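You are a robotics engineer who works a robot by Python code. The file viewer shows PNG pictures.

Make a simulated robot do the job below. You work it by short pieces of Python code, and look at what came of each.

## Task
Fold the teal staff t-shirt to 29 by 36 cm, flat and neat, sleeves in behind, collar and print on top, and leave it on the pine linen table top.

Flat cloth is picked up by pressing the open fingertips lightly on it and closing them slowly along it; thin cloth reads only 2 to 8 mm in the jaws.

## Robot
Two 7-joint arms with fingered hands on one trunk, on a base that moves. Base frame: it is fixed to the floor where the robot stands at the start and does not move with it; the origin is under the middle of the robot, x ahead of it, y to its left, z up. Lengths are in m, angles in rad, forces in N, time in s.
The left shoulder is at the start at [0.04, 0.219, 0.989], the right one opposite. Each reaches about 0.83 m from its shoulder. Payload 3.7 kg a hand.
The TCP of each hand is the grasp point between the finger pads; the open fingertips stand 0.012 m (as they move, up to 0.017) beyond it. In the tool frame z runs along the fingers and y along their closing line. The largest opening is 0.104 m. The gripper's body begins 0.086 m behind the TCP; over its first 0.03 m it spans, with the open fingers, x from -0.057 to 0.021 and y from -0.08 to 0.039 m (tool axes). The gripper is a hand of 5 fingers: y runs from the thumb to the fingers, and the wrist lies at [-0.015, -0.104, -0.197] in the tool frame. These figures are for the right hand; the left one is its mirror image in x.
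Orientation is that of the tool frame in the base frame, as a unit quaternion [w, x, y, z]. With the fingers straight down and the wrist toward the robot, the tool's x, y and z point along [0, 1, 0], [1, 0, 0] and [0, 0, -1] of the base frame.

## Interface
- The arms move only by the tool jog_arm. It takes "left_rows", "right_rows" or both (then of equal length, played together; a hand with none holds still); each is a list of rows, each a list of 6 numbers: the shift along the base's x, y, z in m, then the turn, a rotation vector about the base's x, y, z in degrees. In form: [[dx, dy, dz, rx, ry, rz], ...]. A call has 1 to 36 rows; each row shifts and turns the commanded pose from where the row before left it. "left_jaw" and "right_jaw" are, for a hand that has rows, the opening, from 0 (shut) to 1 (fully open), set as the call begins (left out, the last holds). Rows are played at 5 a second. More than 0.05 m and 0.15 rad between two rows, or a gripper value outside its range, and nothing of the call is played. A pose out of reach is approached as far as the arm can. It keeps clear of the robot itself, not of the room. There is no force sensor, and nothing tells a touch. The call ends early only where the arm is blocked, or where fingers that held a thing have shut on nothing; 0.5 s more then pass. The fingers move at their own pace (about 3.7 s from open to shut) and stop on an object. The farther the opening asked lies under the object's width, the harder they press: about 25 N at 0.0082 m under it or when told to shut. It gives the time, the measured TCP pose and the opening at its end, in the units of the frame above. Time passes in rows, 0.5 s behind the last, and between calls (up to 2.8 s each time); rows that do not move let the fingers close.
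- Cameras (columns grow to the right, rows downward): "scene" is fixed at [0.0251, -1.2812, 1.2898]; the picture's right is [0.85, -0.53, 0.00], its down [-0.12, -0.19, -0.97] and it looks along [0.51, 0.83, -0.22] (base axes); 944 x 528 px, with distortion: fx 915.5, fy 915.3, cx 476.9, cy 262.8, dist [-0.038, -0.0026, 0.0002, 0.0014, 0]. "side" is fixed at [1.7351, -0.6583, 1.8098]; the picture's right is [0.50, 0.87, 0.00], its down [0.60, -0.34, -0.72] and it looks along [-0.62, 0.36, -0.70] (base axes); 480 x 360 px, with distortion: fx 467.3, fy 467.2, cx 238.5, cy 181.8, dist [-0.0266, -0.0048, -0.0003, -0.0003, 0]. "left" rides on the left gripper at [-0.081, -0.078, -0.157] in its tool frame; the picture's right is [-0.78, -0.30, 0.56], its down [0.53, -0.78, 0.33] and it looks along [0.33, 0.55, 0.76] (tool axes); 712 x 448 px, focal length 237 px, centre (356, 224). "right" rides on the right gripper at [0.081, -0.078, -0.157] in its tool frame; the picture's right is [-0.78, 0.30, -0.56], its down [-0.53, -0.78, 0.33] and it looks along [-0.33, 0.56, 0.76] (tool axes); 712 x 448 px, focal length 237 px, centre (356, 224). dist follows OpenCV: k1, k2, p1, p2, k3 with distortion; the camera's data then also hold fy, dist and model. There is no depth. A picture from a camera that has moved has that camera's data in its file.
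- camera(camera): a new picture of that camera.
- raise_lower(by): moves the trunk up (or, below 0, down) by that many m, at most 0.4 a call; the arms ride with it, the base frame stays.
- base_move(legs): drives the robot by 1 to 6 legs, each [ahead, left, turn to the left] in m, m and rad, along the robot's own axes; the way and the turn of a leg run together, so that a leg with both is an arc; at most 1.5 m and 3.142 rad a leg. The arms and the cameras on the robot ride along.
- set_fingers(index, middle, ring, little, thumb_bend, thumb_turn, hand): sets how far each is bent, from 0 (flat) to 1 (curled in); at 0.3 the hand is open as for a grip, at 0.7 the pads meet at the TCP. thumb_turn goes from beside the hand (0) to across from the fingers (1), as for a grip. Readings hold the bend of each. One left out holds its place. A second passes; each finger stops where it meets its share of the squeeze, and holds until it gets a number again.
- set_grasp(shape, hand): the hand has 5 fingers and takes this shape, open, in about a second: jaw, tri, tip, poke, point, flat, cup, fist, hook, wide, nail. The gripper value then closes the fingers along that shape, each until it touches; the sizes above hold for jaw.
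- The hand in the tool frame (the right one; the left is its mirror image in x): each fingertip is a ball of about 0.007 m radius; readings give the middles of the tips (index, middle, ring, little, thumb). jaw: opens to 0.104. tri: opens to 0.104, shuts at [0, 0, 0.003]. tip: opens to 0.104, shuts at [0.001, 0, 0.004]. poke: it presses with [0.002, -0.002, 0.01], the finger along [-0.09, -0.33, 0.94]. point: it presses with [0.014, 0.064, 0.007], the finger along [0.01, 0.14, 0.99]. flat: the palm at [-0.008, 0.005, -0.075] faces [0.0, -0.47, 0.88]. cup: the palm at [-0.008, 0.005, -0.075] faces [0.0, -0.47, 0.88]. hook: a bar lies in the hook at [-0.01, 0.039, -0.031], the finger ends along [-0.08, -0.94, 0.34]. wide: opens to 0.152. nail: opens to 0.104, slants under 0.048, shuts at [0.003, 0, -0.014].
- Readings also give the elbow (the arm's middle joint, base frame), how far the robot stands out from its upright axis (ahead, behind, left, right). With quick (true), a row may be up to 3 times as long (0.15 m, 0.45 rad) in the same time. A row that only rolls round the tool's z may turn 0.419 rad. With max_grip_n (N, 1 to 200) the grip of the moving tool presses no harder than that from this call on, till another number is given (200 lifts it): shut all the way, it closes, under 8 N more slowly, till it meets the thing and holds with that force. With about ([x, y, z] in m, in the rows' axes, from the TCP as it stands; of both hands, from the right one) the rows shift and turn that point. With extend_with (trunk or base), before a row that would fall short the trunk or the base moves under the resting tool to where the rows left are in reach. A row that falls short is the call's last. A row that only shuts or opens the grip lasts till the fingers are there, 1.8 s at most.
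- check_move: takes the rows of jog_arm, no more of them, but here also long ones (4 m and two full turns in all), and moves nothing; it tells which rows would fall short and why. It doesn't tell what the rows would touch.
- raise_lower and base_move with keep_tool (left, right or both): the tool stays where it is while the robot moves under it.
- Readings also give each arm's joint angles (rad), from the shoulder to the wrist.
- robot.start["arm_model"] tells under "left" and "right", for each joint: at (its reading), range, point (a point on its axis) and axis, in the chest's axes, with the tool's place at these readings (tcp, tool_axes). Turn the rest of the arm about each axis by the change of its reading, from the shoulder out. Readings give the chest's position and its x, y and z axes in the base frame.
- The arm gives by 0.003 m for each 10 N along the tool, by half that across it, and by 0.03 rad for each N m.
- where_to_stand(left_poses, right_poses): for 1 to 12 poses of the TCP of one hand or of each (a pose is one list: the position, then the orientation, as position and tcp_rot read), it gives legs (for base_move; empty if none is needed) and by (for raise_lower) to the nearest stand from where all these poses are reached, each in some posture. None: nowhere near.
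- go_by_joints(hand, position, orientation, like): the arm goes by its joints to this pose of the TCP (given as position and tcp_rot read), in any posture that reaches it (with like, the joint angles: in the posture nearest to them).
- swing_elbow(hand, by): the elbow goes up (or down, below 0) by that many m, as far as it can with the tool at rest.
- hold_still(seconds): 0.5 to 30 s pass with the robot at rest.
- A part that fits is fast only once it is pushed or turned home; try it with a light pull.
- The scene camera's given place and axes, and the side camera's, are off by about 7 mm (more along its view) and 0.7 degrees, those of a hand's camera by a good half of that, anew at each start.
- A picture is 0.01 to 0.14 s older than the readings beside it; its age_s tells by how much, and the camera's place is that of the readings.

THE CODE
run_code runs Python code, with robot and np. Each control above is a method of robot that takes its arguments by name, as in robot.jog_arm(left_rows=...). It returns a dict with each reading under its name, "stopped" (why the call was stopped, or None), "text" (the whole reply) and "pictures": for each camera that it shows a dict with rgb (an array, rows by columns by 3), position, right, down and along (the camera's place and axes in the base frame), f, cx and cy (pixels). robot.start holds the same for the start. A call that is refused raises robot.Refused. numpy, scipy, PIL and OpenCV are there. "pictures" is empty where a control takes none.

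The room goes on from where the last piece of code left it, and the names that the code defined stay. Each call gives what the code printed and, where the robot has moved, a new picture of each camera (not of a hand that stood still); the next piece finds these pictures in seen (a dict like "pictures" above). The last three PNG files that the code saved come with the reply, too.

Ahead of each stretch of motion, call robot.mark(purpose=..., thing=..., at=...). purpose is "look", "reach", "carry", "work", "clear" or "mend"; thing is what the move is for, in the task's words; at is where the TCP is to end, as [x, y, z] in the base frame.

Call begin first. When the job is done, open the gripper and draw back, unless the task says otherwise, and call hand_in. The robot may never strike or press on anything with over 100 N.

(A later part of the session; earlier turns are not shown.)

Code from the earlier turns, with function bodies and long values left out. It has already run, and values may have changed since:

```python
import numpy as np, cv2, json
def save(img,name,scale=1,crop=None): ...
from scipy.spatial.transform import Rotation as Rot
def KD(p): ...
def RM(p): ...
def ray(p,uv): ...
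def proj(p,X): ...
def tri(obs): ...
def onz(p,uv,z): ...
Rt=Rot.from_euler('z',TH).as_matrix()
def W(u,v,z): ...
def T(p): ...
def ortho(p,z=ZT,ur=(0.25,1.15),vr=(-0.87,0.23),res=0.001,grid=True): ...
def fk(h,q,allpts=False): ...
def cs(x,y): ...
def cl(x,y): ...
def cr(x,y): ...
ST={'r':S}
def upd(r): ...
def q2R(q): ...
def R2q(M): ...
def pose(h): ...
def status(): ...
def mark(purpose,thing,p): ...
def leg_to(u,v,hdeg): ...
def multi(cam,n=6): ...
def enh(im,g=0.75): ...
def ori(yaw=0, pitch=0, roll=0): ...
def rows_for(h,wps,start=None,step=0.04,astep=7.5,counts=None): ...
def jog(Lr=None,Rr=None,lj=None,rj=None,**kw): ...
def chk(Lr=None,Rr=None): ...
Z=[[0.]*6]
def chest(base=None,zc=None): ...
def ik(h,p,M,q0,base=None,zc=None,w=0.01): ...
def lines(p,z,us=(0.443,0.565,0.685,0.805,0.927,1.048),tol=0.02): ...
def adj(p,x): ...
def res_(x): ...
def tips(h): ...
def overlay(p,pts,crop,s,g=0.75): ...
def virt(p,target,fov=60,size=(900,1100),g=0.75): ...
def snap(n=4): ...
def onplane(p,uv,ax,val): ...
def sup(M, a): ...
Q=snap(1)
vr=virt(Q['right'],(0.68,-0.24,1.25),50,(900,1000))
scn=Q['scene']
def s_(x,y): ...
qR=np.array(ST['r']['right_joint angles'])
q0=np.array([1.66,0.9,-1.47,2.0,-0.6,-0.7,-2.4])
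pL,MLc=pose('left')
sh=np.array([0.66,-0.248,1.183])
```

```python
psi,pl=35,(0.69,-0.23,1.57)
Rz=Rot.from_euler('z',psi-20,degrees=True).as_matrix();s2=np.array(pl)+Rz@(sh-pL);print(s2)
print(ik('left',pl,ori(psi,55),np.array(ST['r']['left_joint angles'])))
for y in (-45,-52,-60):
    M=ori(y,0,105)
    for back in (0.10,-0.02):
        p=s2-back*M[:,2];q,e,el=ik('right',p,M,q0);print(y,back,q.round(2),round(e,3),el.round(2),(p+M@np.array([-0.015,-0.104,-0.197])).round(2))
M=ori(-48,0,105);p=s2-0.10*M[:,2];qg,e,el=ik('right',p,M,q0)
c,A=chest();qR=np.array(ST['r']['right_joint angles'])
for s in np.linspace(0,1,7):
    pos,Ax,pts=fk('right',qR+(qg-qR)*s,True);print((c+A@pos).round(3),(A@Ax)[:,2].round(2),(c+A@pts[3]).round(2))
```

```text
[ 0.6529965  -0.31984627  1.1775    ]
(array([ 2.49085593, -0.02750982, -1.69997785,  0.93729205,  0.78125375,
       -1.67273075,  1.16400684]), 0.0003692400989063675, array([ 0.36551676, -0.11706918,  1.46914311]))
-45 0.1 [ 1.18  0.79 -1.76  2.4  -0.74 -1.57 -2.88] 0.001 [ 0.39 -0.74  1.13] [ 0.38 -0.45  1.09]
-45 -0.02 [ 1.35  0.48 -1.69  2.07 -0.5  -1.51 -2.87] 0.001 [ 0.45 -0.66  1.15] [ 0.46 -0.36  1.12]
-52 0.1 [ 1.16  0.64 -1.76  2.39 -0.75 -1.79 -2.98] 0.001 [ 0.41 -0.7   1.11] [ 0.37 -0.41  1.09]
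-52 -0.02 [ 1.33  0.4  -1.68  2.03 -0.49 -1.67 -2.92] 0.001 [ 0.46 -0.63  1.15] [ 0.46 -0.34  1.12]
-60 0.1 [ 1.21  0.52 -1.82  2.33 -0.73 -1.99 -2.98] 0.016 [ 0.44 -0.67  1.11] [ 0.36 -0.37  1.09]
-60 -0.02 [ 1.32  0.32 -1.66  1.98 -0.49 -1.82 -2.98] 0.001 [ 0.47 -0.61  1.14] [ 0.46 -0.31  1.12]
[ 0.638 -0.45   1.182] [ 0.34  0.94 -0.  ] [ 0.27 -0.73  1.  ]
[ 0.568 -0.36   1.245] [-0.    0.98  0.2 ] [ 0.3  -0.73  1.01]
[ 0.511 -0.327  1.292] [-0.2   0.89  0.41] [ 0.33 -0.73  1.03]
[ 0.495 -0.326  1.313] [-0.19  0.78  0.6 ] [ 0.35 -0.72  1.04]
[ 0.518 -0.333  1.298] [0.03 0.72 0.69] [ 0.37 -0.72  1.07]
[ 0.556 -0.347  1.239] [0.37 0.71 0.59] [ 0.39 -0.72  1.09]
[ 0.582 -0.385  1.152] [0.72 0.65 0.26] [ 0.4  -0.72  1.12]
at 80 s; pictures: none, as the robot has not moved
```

```python
psi,pl=42,(0.66,-0.28,1.555)
Rz=Rot.from_euler('z',psi-20,degrees=True).as_matrix();s2=np.array(pl)+Rz@(sh-pL);print(s2)
MR=ori(-28,0,90);gp=s2+0.02*MR[:,2]
lw=rows_for('left',[(pl,ori(psi,55))],counts=[7]);rw=rows_for('right',[(gp-0.115*MR[:,2],MR)],counts=[5])
if chk(lw,rows_for('right',[(gp-0.115*MR[:,2],MR),(gp,MR)],counts=[7,3])):
    mark('reach','other shoulder of the t-shirt',gp)
    r=jog(lw+Z*3,rw);status()
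```

```text
[ 0.63422182 -0.37368616  1.1625    ]
10 rows: every row is in reach
left [ 0.659 -0.279  1.555] z [ 0.61  0.55 -0.58] y [0.43 0.39 0.82] w 0.0 q [2.485, -0.234, -1.682, 0.759, 0.738, -1.827, 1.154] elb [ 0.36 -0.18  1.46]
right [ 0.59  -0.457  1.163] z [0.47 0.88 0.  ] y [ 0.88 -0.47 -0.  ] w 0.0641 q [0.098, 0.583, -0.024, 2.44, -2.581, 0.78, -1.356] elb [ 0.22 -0.7   0.96]
t 81.8 base [ 0.1328 -0.3094] 0.1 chest [ 0.1325 -0.3094  1.2182] [-0.456, 0.016]
at 82 s; pictures: scene, right, left, side
```

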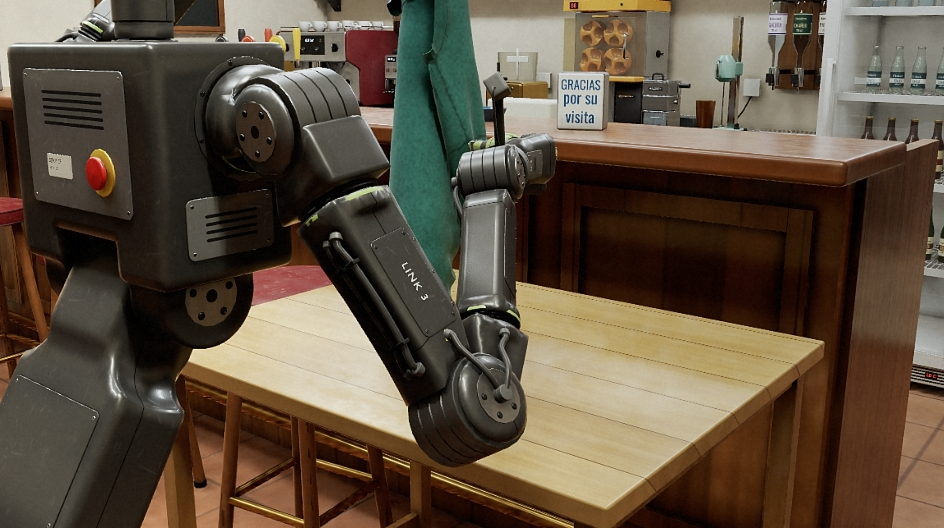

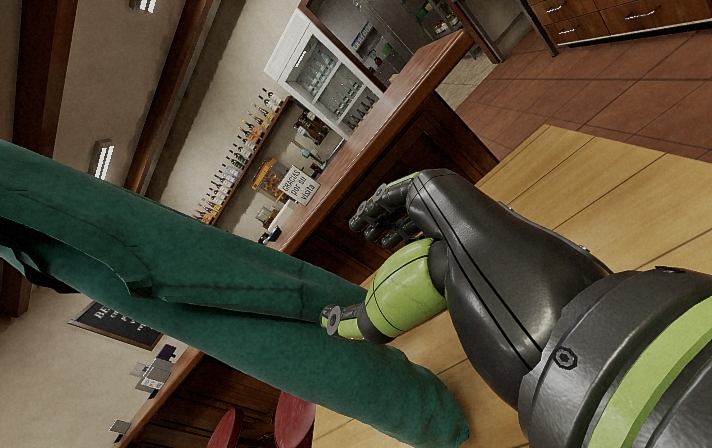

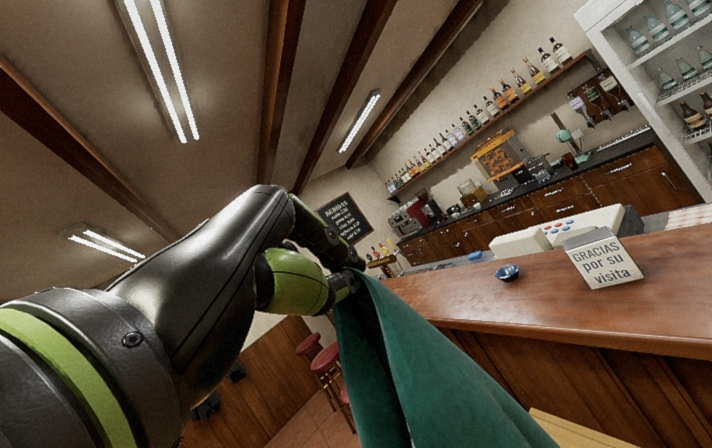

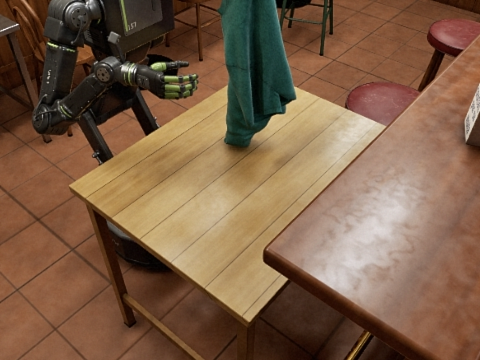

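```python
Q=snap(1);Q=snap(1)
vr=virt(Q['right'],s2+np.array([0,0,0.03]),55,(1000,1000))
save(np.hstack([vr['rgb'],overlay(Q['scene'],W(*s2)[None],(370,0,570,250),4)]),'a.png')
save(overlay(Q['side'],W(*s2)[None],(180,0,300,140),8),'b.png')
print(proj(vr,W(*s2)),proj(vr,tips('right')))
```

```text
[[500.         602.75458858]] [[798.19459143 678.49463528]
 [798.36327277 756.23542009]
 [813.62821597 836.08688737]
 [846.96568666 927.24269685]
 [446.64608358 757.57389983]]
at 85 s; pictures: a.png, b.png
```

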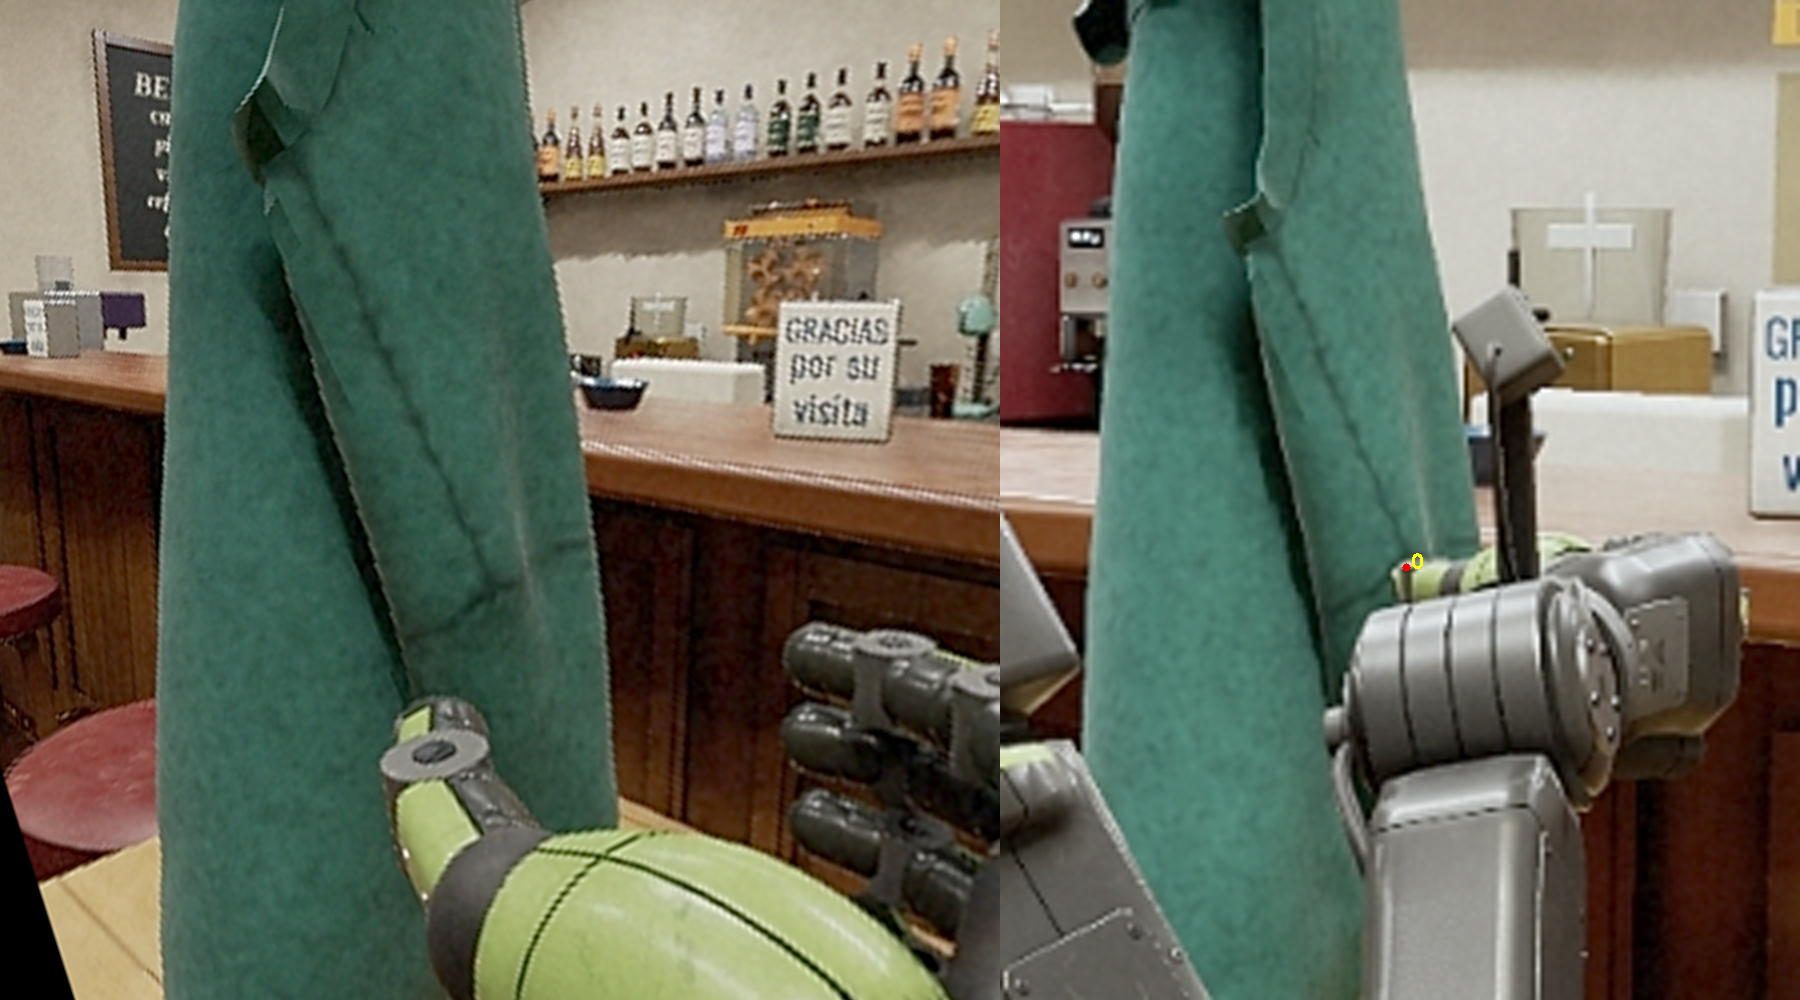

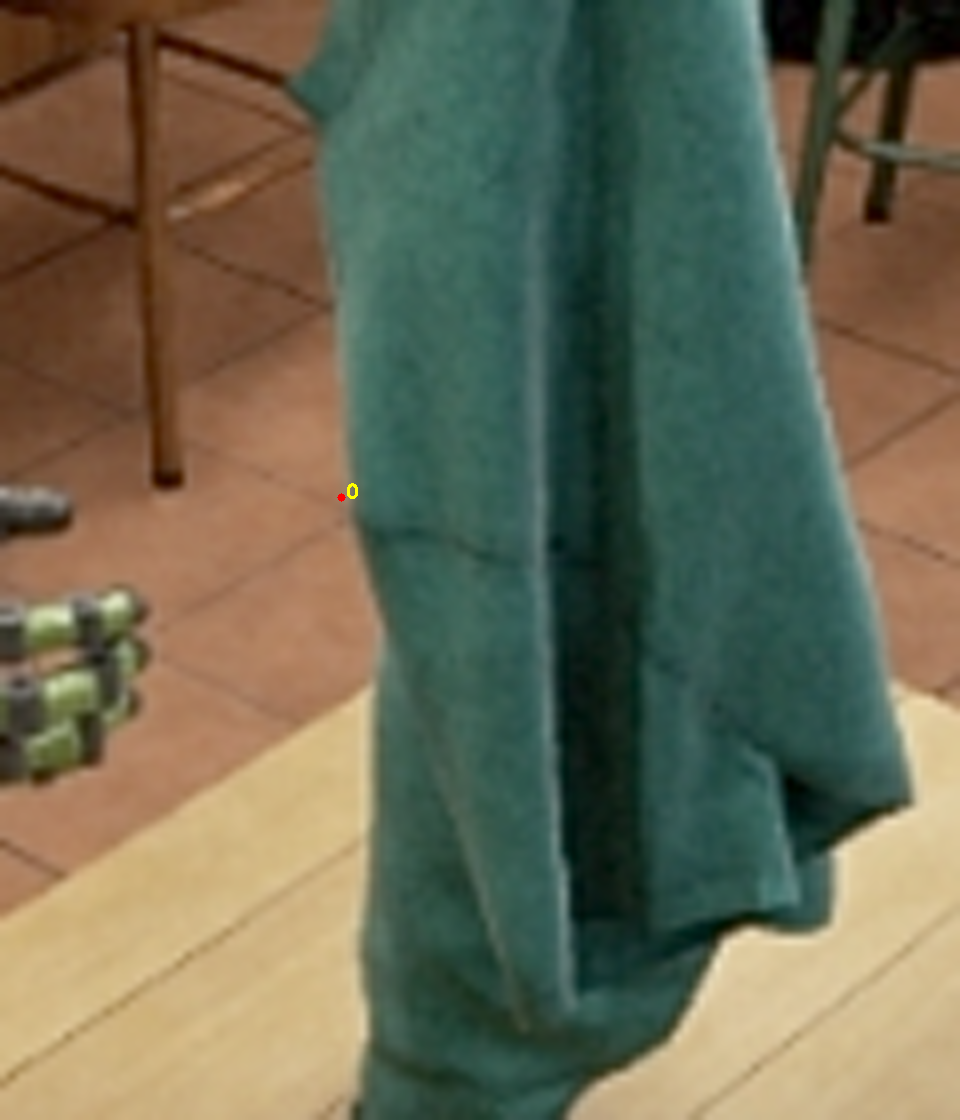

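```python
scn=Q['scene'];sdd=Q['side']
def s_(x,y): return (370+(x-1000)/4-0.5-3,y/4-0.5+3.5)
def d_(x,y): return (180+x/8-.5,y/8-.5)
for nm,ob in [('sh',[(vr,(495,585)),(sdd,d_(372,533))]),('sh sc',[(sdd,d_(372,533)),(scn,s_(1408,562))]),('neck',[(vr,(237,120)),(sdd,d_(288,88))]),('neck sc',[(scn,s_(1225,217)),(sdd,d_(288,88))]),('seam right',[(vr,(590,546)),(sdd,d_(490,560))]),('seam left',[(vr,(402,638)),(scn,s_(1325,613))])]:
    X,e=tri(ob);print(nm,T(X),e)
p,M=pose('right')
def tool(X): return (M.T@(np.array(X)-p)).round(3)
for uv in [(495,585),(402,638),(590,546)]:
    o,d=ray(vr,uv);print(uv,[tool(Rt.T@(o+d*s)) for s in (0.26,0.28,0.30,0.32)])
print(tool(s2),[T(x) for x in tips('right')])
```

```text
sh [ 0.6438 -0.3669  1.1578] [0.0072, 0.0072]
sh sc [ 0.6417 -0.3661  1.1541] [0.0048, 0.0048]
neck [ 0.581  -0.3387  1.2855] [0.0058, 0.0058]
neck sc [ 0.5779 -0.333   1.2801] [0.0032, 0.0032]
seam right [ 0.6923 -0.3625  1.1621] [0.0056, 0.0056]
seam left [ 0.6401 -0.323   1.1373] [0.0011, 0.0011]
(495, 585) [array([ 0.008, -0.006,  0.081]), array([ 0.003, -0.   ,  0.1  ]), array([-0.003,  0.005,  0.118]), array([-0.008,  0.011,  0.136])]
(402, 638) [array([-0.005, -0.031,  0.083]), array([-0.011, -0.028,  0.102]), array([-0.018, -0.024,  0.12 ]), array([-0.024, -0.021,  0.139])]
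(590, 546) [array([0.019, 0.019, 0.075]), array([0.014, 0.026, 0.093]), array([0.009, 0.034, 0.111]), array([0.004, 0.041, 0.129])]
[-0.001 -0.     0.095] [array([ 0.6249, -0.4707,  1.1693]), array([ 0.6249, -0.4718,  1.1523]), array([ 0.6245, -0.4766,  1.136 ]), array([ 0.6204, -0.4869,  1.1217]), array([ 0.5571, -0.4365,  1.1633])]
at 85 s; pictures: none, as the robot has not moved
```

```python
gp=p+M@np.array([-0.003,0.003,0.127]);print(gp)
rw=rows_for('right',[(gp,None)],counts=[5])
if chk(None,rw):
    mark('reach','other shoulder of the t-shirt',gp)
    r=jog(None,rw);Q=snap(1);v1=virt(Q['right'],gp,55,(900,900))
    r=jog(None,Z*2,rj=0.0);status();print(r['right_bend'],r['right_fingertips'])
    Q=snap(1);v2=virt(Q['right'],gp,55,(900,900));save(np.hstack([v1['rgb'],v2['rgb']]),'a.png')
```

```text
[ 0.65248863 -0.34685772  1.16065281]
5 rows: every row is in reach
left [ 0.66  -0.279  1.555] z [ 0.61  0.55 -0.58] y [0.43 0.39 0.82] w 0.0 q [2.485, -0.237, -1.682, 0.754, 0.738, -1.826, 1.15] elb [ 0.36 -0.18  1.46]
right [ 0.653 -0.347  1.16 ] z [0.47 0.88 0.  ] y [ 0.88 -0.47 -0.  ] w 0.0 q [0.311, 0.028, -0.23, 2.22, -2.869, 0.939, -1.637] elb [ 0.29 -0.53  0.92]
t 91.1 base [ 0.1328 -0.3094] 0.1 chest [ 0.1331 -0.3083  1.2176] [-0.456, 0.016]
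[0.7, 0.71, 0.72, 0.72, 0.7, 1.0] [[0.0076, 0.0026, 0.0037], [-0.0084, 0.0039, 0.0046], [-0.0278, 0.0005, 0.0001], [-0.0426, 0.0014, -0.0115], [0.0004, -0.0078, 0.0034]]
at 92 s; pictures: scene, right, side, a.png
```

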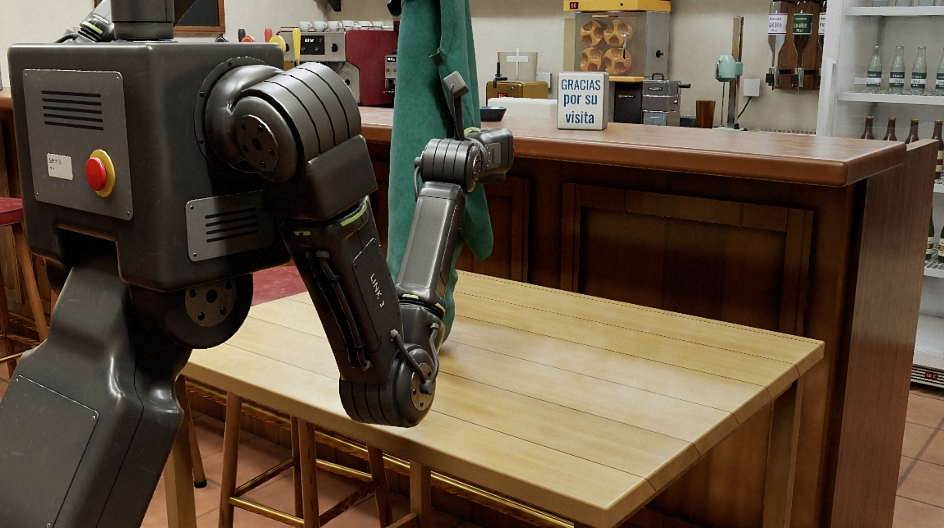

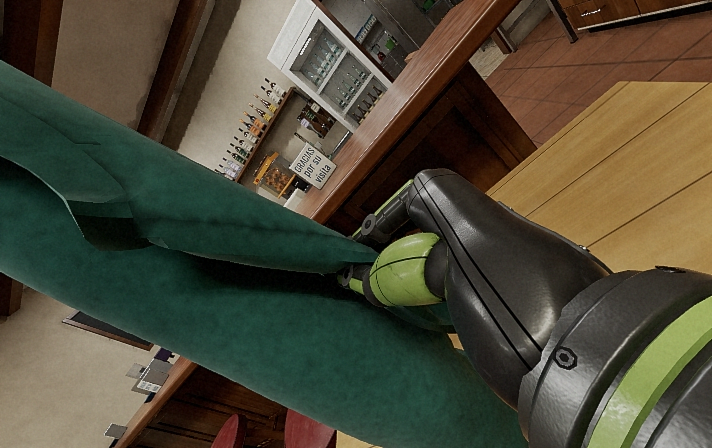

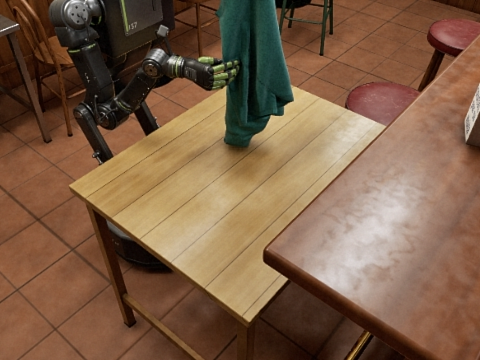

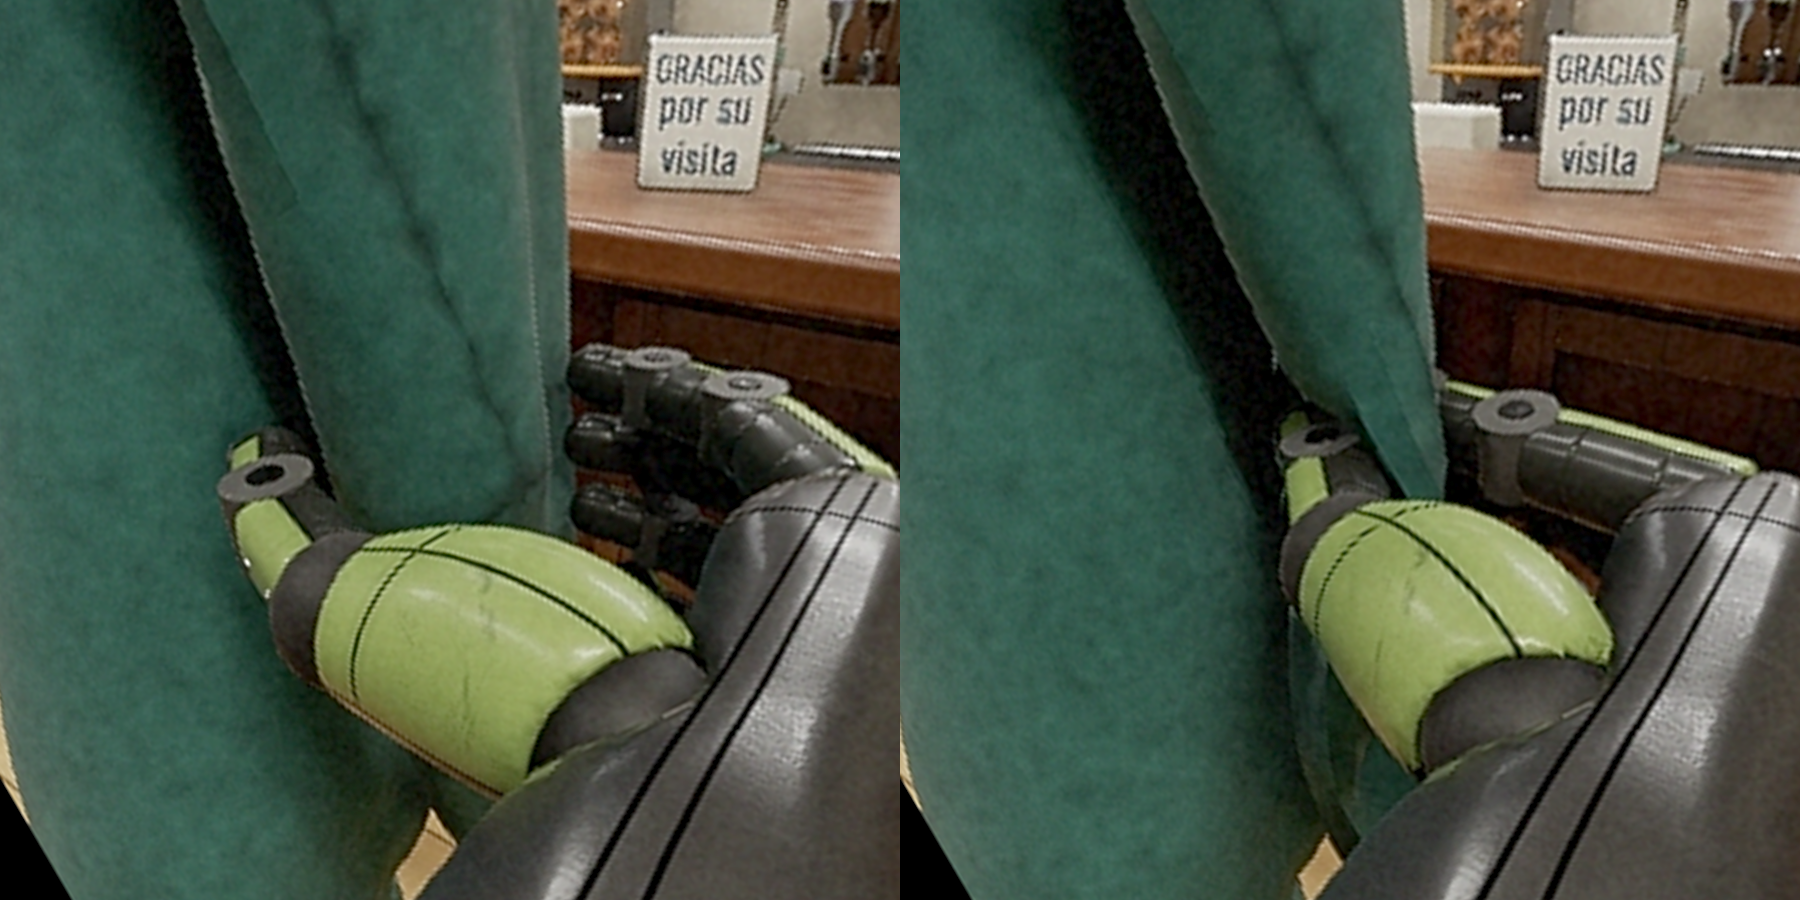

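```python
lw=rows_for('left',[((0.65,-0.20,1.54),ori(20,52)),((0.63,-0.115,1.52),ori(0,50))],counts=[7,7])
rw=rows_for('right',[((0.64,-0.46,1.33),ori(-5,25,55)),((0.63,-0.495,1.52),ori(0,50))],counts=[7,7])
print(max(np.linalg.norm(x[3:]) for x in rw))
if max(np.linalg.norm(x[3:]) for x in rw)>8.3:
    lw=rows_for('left',[((0.65,-0.20,1.54),ori(20,52)),((0.63,-0.115,1.52),ori(0,50))],counts=[8,8])
    rw=rows_for('right',[((0.64,-0.46,1.33),ori(-5,25,55)),((0.63,-0.495,1.52),ori(0,50))],counts=[8,8])
print(max(np.linalg.norm(x[3:]) for x in rw))
if chk(lw,rw):
    mark('work','teal staff t-shirt',(0.63,-0.495,1.52))
    r=jog(lw+Z*3,rw+Z*3);status();print(r['right_fingertips'],r['left_fingertips'])
```

```text
8.190589096371301
8.190589096371301
14 rows: every row is in reach
left [ 0.63  -0.114  1.519] z [ 0.77 -0.   -0.64] y [0.64 0.   0.77] w 0.0 q [2.372, 0.792, -1.34, 1.751, 1.026, -1.37, 0.958] elb [0.33 0.12 1.39]
right [ 0.631 -0.494  1.52 ] z [ 0.77  0.   -0.64] y [0.64 0.   0.77] w 0.0 q [1.962, 0.585, -0.735, 1.747, -2.421, 1.686, -2.433] elb [ 0.42 -0.69  1.34]
t 95.7 base [ 0.1328 -0.3094] 0.1 chest [ 0.1331 -0.3074  1.2183] [-0.456, 0.016]
[[0.0079, 0.0017, 0.0038], [-0.0084, 0.0039, 0.0046], [-0.0278, 0.0005, 0.0001], [-0.0426, 0.0014, -0.0115], [-0.001, -0.0074, 0.0037]] [[-0.0075, 0.0021, 0.0035], [0.01, 0.0034, 0.0046], [0.0266, 0.0004, 0.0008], [0.0431, 0.0011, -0.0128], [0.0021, -0.0071, 0.0024]]
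at 96 s; pictures: scene, right, left, side
```

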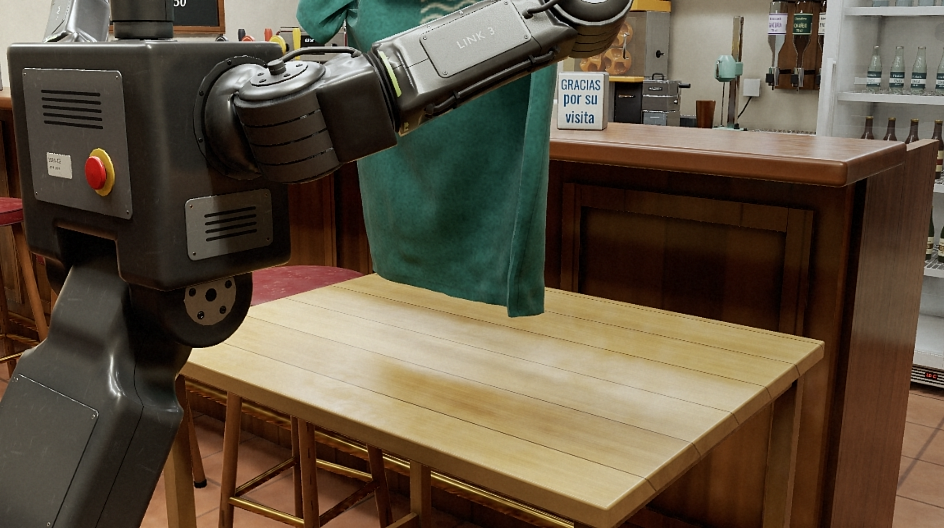

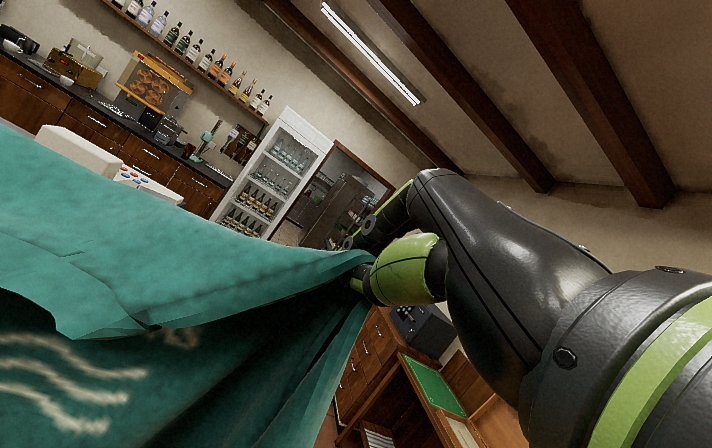

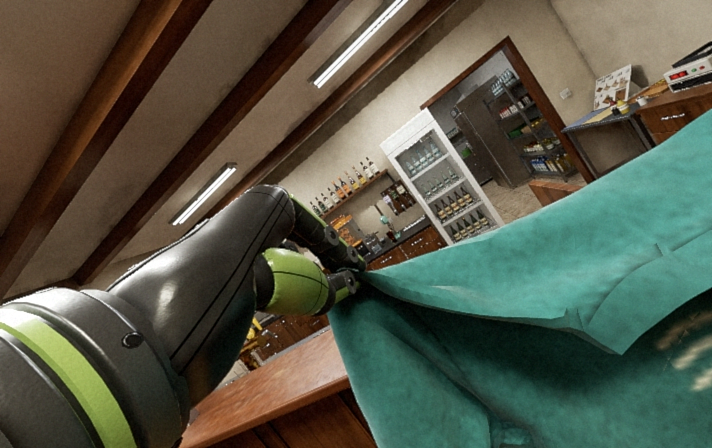

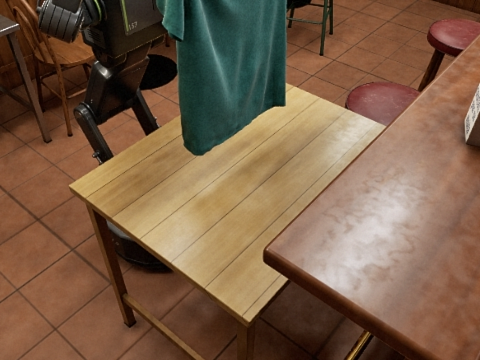

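```python
Q=snap(1);Q=snap(1)
save(np.hstack([overlay(Q['scene'],np.zeros((1,3)),(280,0,600,330),3),overlay(Q['side'],np.zeros((1,3)),(150,0,300,165),6)]),'a.png')
vl=virt(Q['left'],(0.63,-0.22,1.42),80,(900,900));vr=virt(Q['right'],(0.63,-0.4,1.42),80,(900,900));save(np.hstack([vl['rgb'],vr['rgb']]),'b.png')
for nm,ob in [('hemL',[(Q['scene'],(375-3,273+3.5)),(Q['side'],(285,105))]),('hemR',[(Q['scene'],(544-3,313+3.5)),(Q['side'],(199,155))]),('hemR2',[(Q['scene'],(509-3,317+3.5)),(Q['side'],(184,146))])]:
    X,e=tri(ob);print(nm,T(X),e)
```

```text
hemL [ 0.6806 -0.1183  0.9092] [0.0019, 0.0019]
hemR [ 0.6442 -0.4958  0.915 ] [0.0007, 0.0007]
hemR2 [ 0.5773 -0.488   0.9175] [0.008, 0.008]
at 98 s; pictures: a.png, b.png
```

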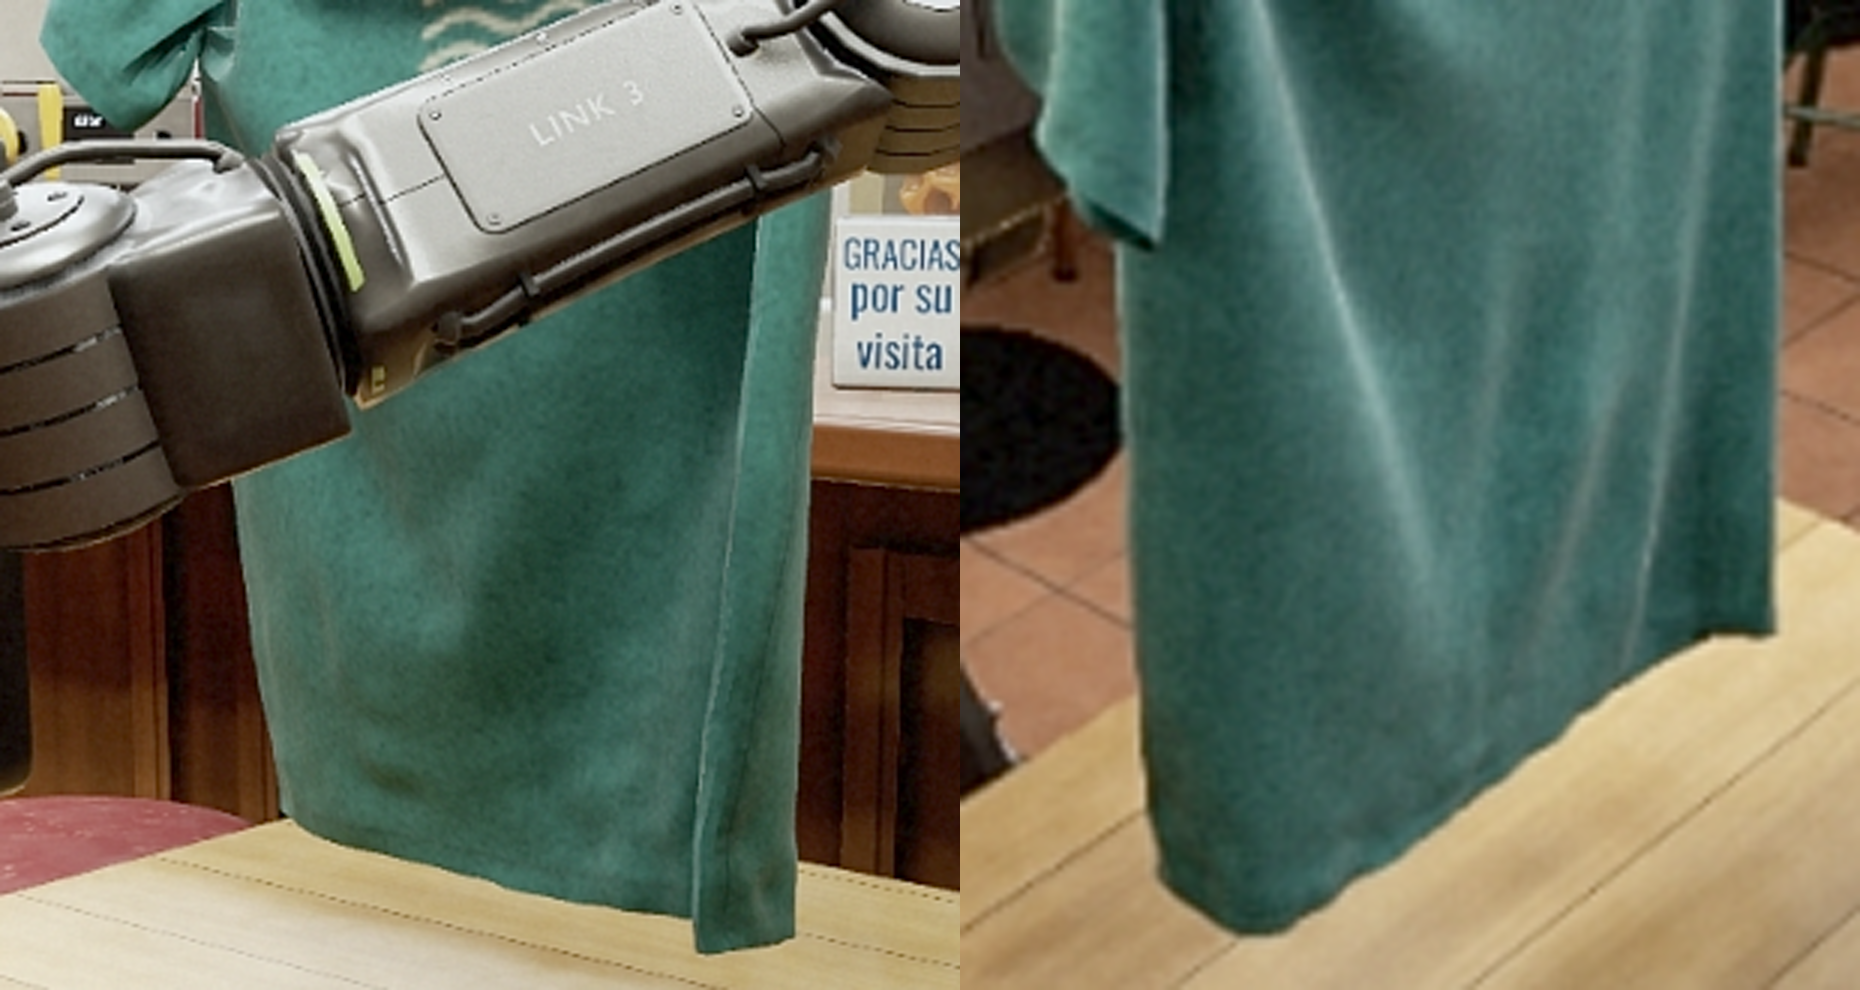

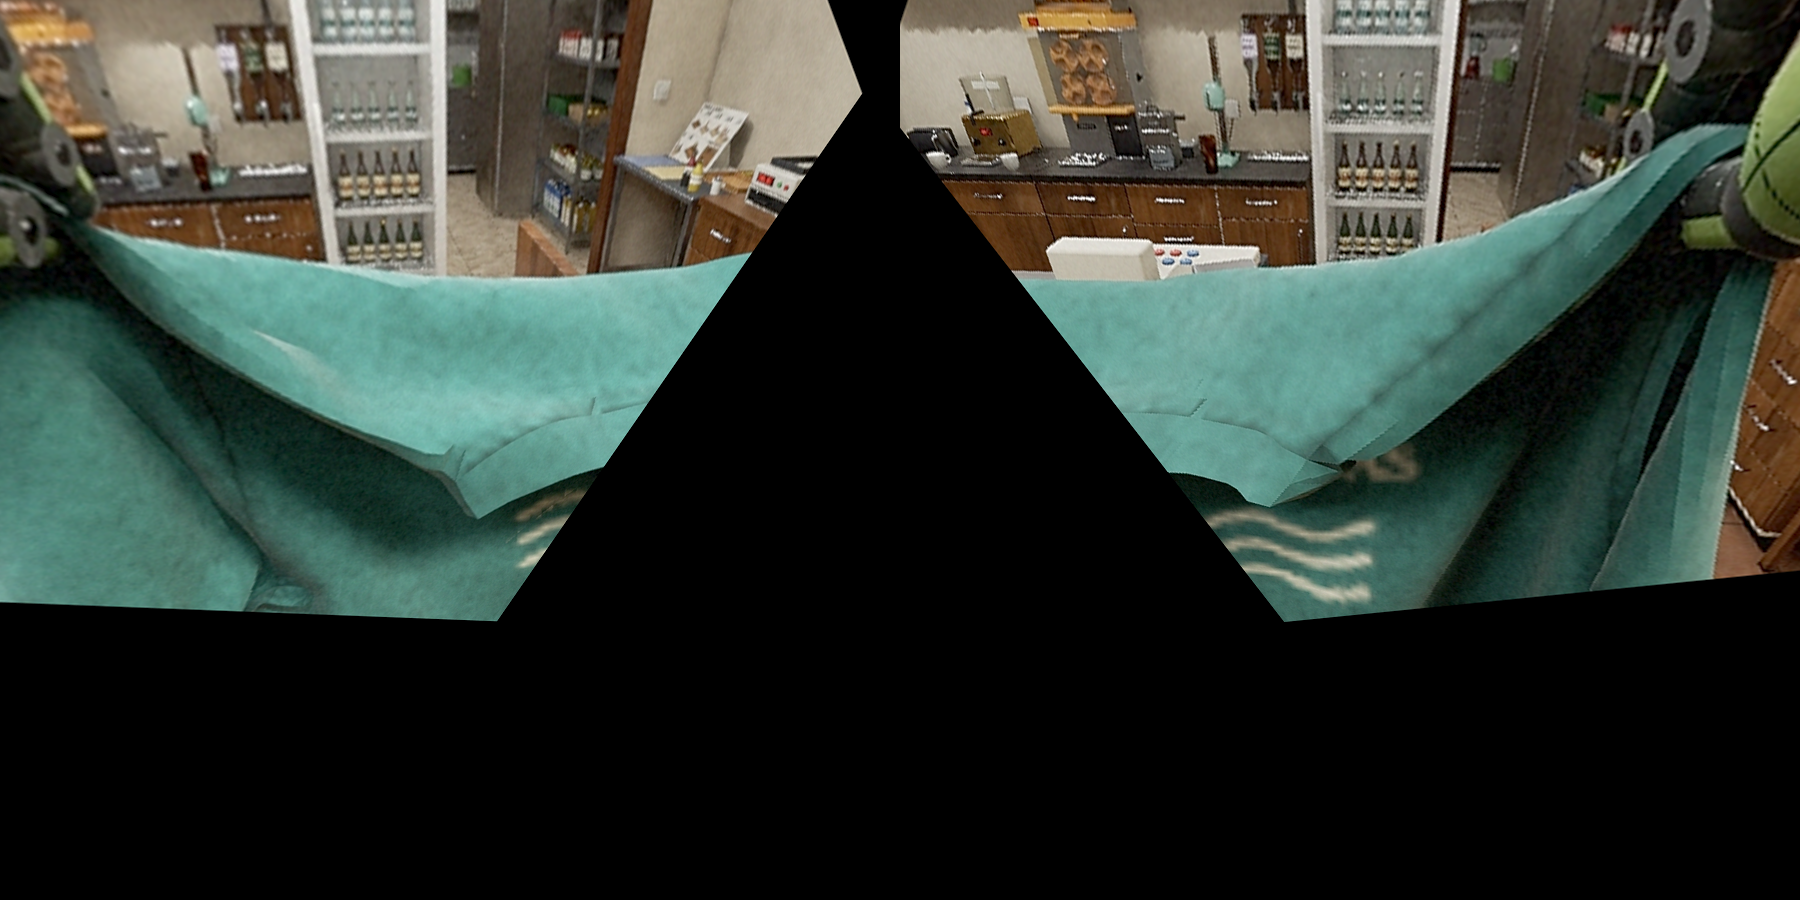

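```python
lw=rows_for('left',[((0.68,-0.125,1.48),ori(-25,40))],counts=[7])
rw=rows_for('right',[((0.68,-0.52,1.48),ori(45,40))],counts=[7])
if chk(lw,rw):
    mark('work','teal staff t-shirt',(0.68,-0.52,1.48))
    r=jog(lw+Z*3,rw+Z*3);status();print(r['right_fingertips'],r['left_fingertips'])
    Q=snap(1)
    save(np.hstack([overlay(Q['scene'],np.zeros((1,3)),(300,0,620,330),3),overlay(Q['side'],np.zeros((1,3)),(150,0,320,165),6)]),'a.png')
```

```text
7 rows: right hand would fall short: row 6, 7 (row 6: joint 7 at its end (1 is at the shoulder); short by 0.008 m and 0.087 rad; another posture of the arm reaches the last pose; with extend_with the robot looks for a place from which the rows are in reach)
at 98 s; pictures: scene, side
```

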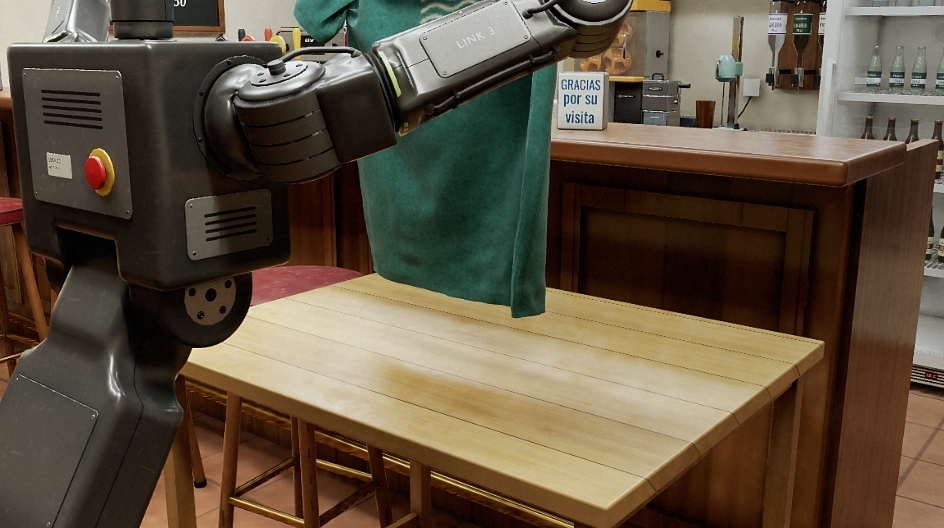

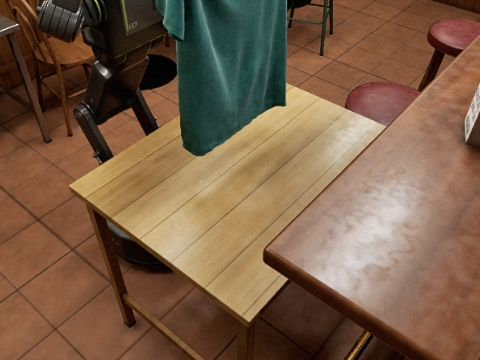

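```python
mark('carry','teal staff t-shirt',(0.985,-0.53,1.405))
r=upd(robot.base_move(legs=[leg_to(0.222,-0.335,0)]));status()
MLa,MRa=ori(-10,55),sup(ori(15,55),10)
lw=rows_for('left',[((0.985,-0.215,1.455),MLa),((0.985,-0.21,1.41),None),((0.975,-0.135,1.40),None)],counts=[9,3,3])
rw=rows_for('right',[((0.985,-0.607,1.455),MRa),((0.985,-0.602,1.41),None),((0.975,-0.527,1.40),None)],counts=[9,3,3])
if chk(lw,rw):
    r=jog(lw,rw);status();print(r['right_fingertips'],r['left_fingertips'])
    Q=snap(1)
    save(np.hstack([overlay(Q['scene'],np.zeros((1,3)),(400,30,720,360),3),overlay(Q['side'],np.zeros((1,3)),(190,60,360,225),6)]),'a.png')
```

```text
left [ 0.722 -0.142  1.518] z [ 0.76 -0.   -0.64] y [0.64 0.   0.76] w 0.0 q [2.372, 0.791, -1.339, 1.752, 1.028, -1.372, 0.958] elb [0.42 0.1  1.39]
right [ 0.721 -0.521  1.518] z [ 0.76 -0.   -0.65] y [0.65 0.   0.76] w 0.0 q [1.965, 0.583, -0.735, 1.744, -2.417, 1.691, -2.435] elb [ 0.5  -0.72  1.34]
t 100.1 base [ 0.2194 -0.3339] -0.3 chest [ 0.2241 -0.3329  1.2185] [-0.456, 0.016]
15 rows: right hand would fall short: row 9 (row 9: joint 7 at its end (1 is at the shoulder); short by 0.018 m and 0.017 rad; another posture of the arm reaches the last pose; with extend_with the robot looks for a place from which the rows are in reach)
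at 101 s; pictures: scene, right, left, side
```

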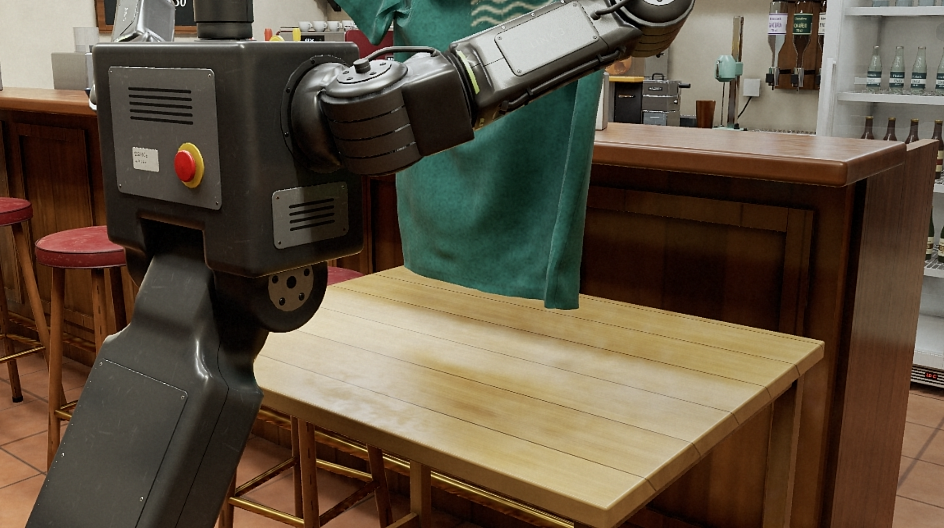

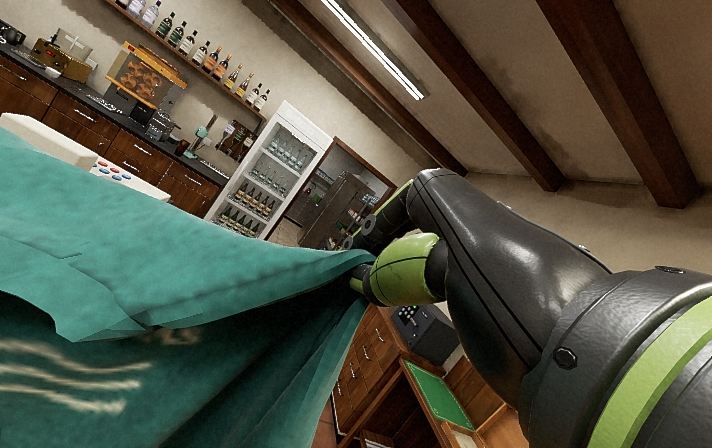

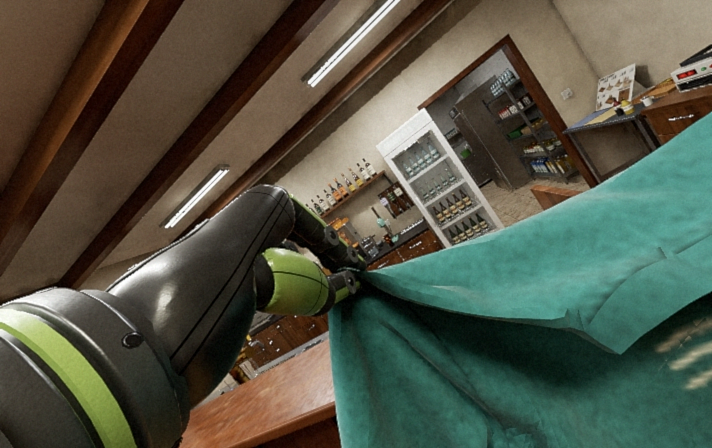

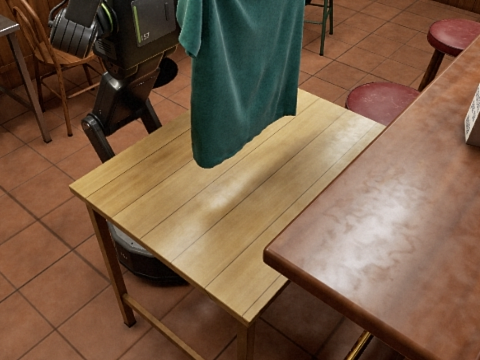

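```python
MLa,MRa=ori(-10,55),sup(ori(7,55),15)
lw=rows_for('left',[((0.985,-0.215,1.455),MLa),((0.985,-0.21,1.41),None),((0.975,-0.135,1.40),None)],counts=[9,3,3])
rw=rows_for('right',[((0.985,-0.607,1.455),MRa),((0.985,-0.602,1.41),None),((0.975,-0.527,1.40),None)],counts=[9,3,3])
if chk(lw,rw):
    r=jog(lw,rw);status();print(r['right_fingertips'],r['left_fingertips'])
    Q=snap(1)
    save(np.hstack([overlay(Q['scene'],np.zeros((1,3)),(400,30,720,360),3),overlay(Q['side'],np.zeros((1,3)),(190,60,360,225),6)]),'a.png')
```

```text
15 rows: every row is in reach
left [ 0.973 -0.135  1.401] z [ 0.81 -0.14 -0.57] y [ 0.57 -0.1   0.82] w 0.0 q [1.916, 0.597, -1.454, 1.129, 0.822, -0.534, 0.794] elb [0.52 0.05 1.31]
right [ 0.973 -0.528  1.401] z [ 0.79  0.25 -0.55] y [ 0.59 -0.13  0.79] w 0.0 q [1.585, 0.456, -0.771, 1.143, -2.578, 0.782, -2.433] elb [ 0.55 -0.68  1.24]
t 108.1 base [ 0.2191 -0.3339] -0.3 chest [ 0.2234 -0.3321  1.2189] [-0.456, 0.016]
[[0.0069, 0.002, 0.0037], [-0.0084, 0.0039, 0.0046], [-0.0278, 0.0005, 0.0001], [-0.0426, 0.0014, -0.0115], [-0.001, -0.0074, 0.0037]] [[-0.0075, 0.0021, 0.0035], [0.01, 0.0034, 0.0046], [0.0266, 0.0004, 0.0008], [0.0431, 0.0011, -0.0128], [0.0021, -0.0071, 0.0024]]
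at 110 s; pictures: scene, right, left, side, a.png
```

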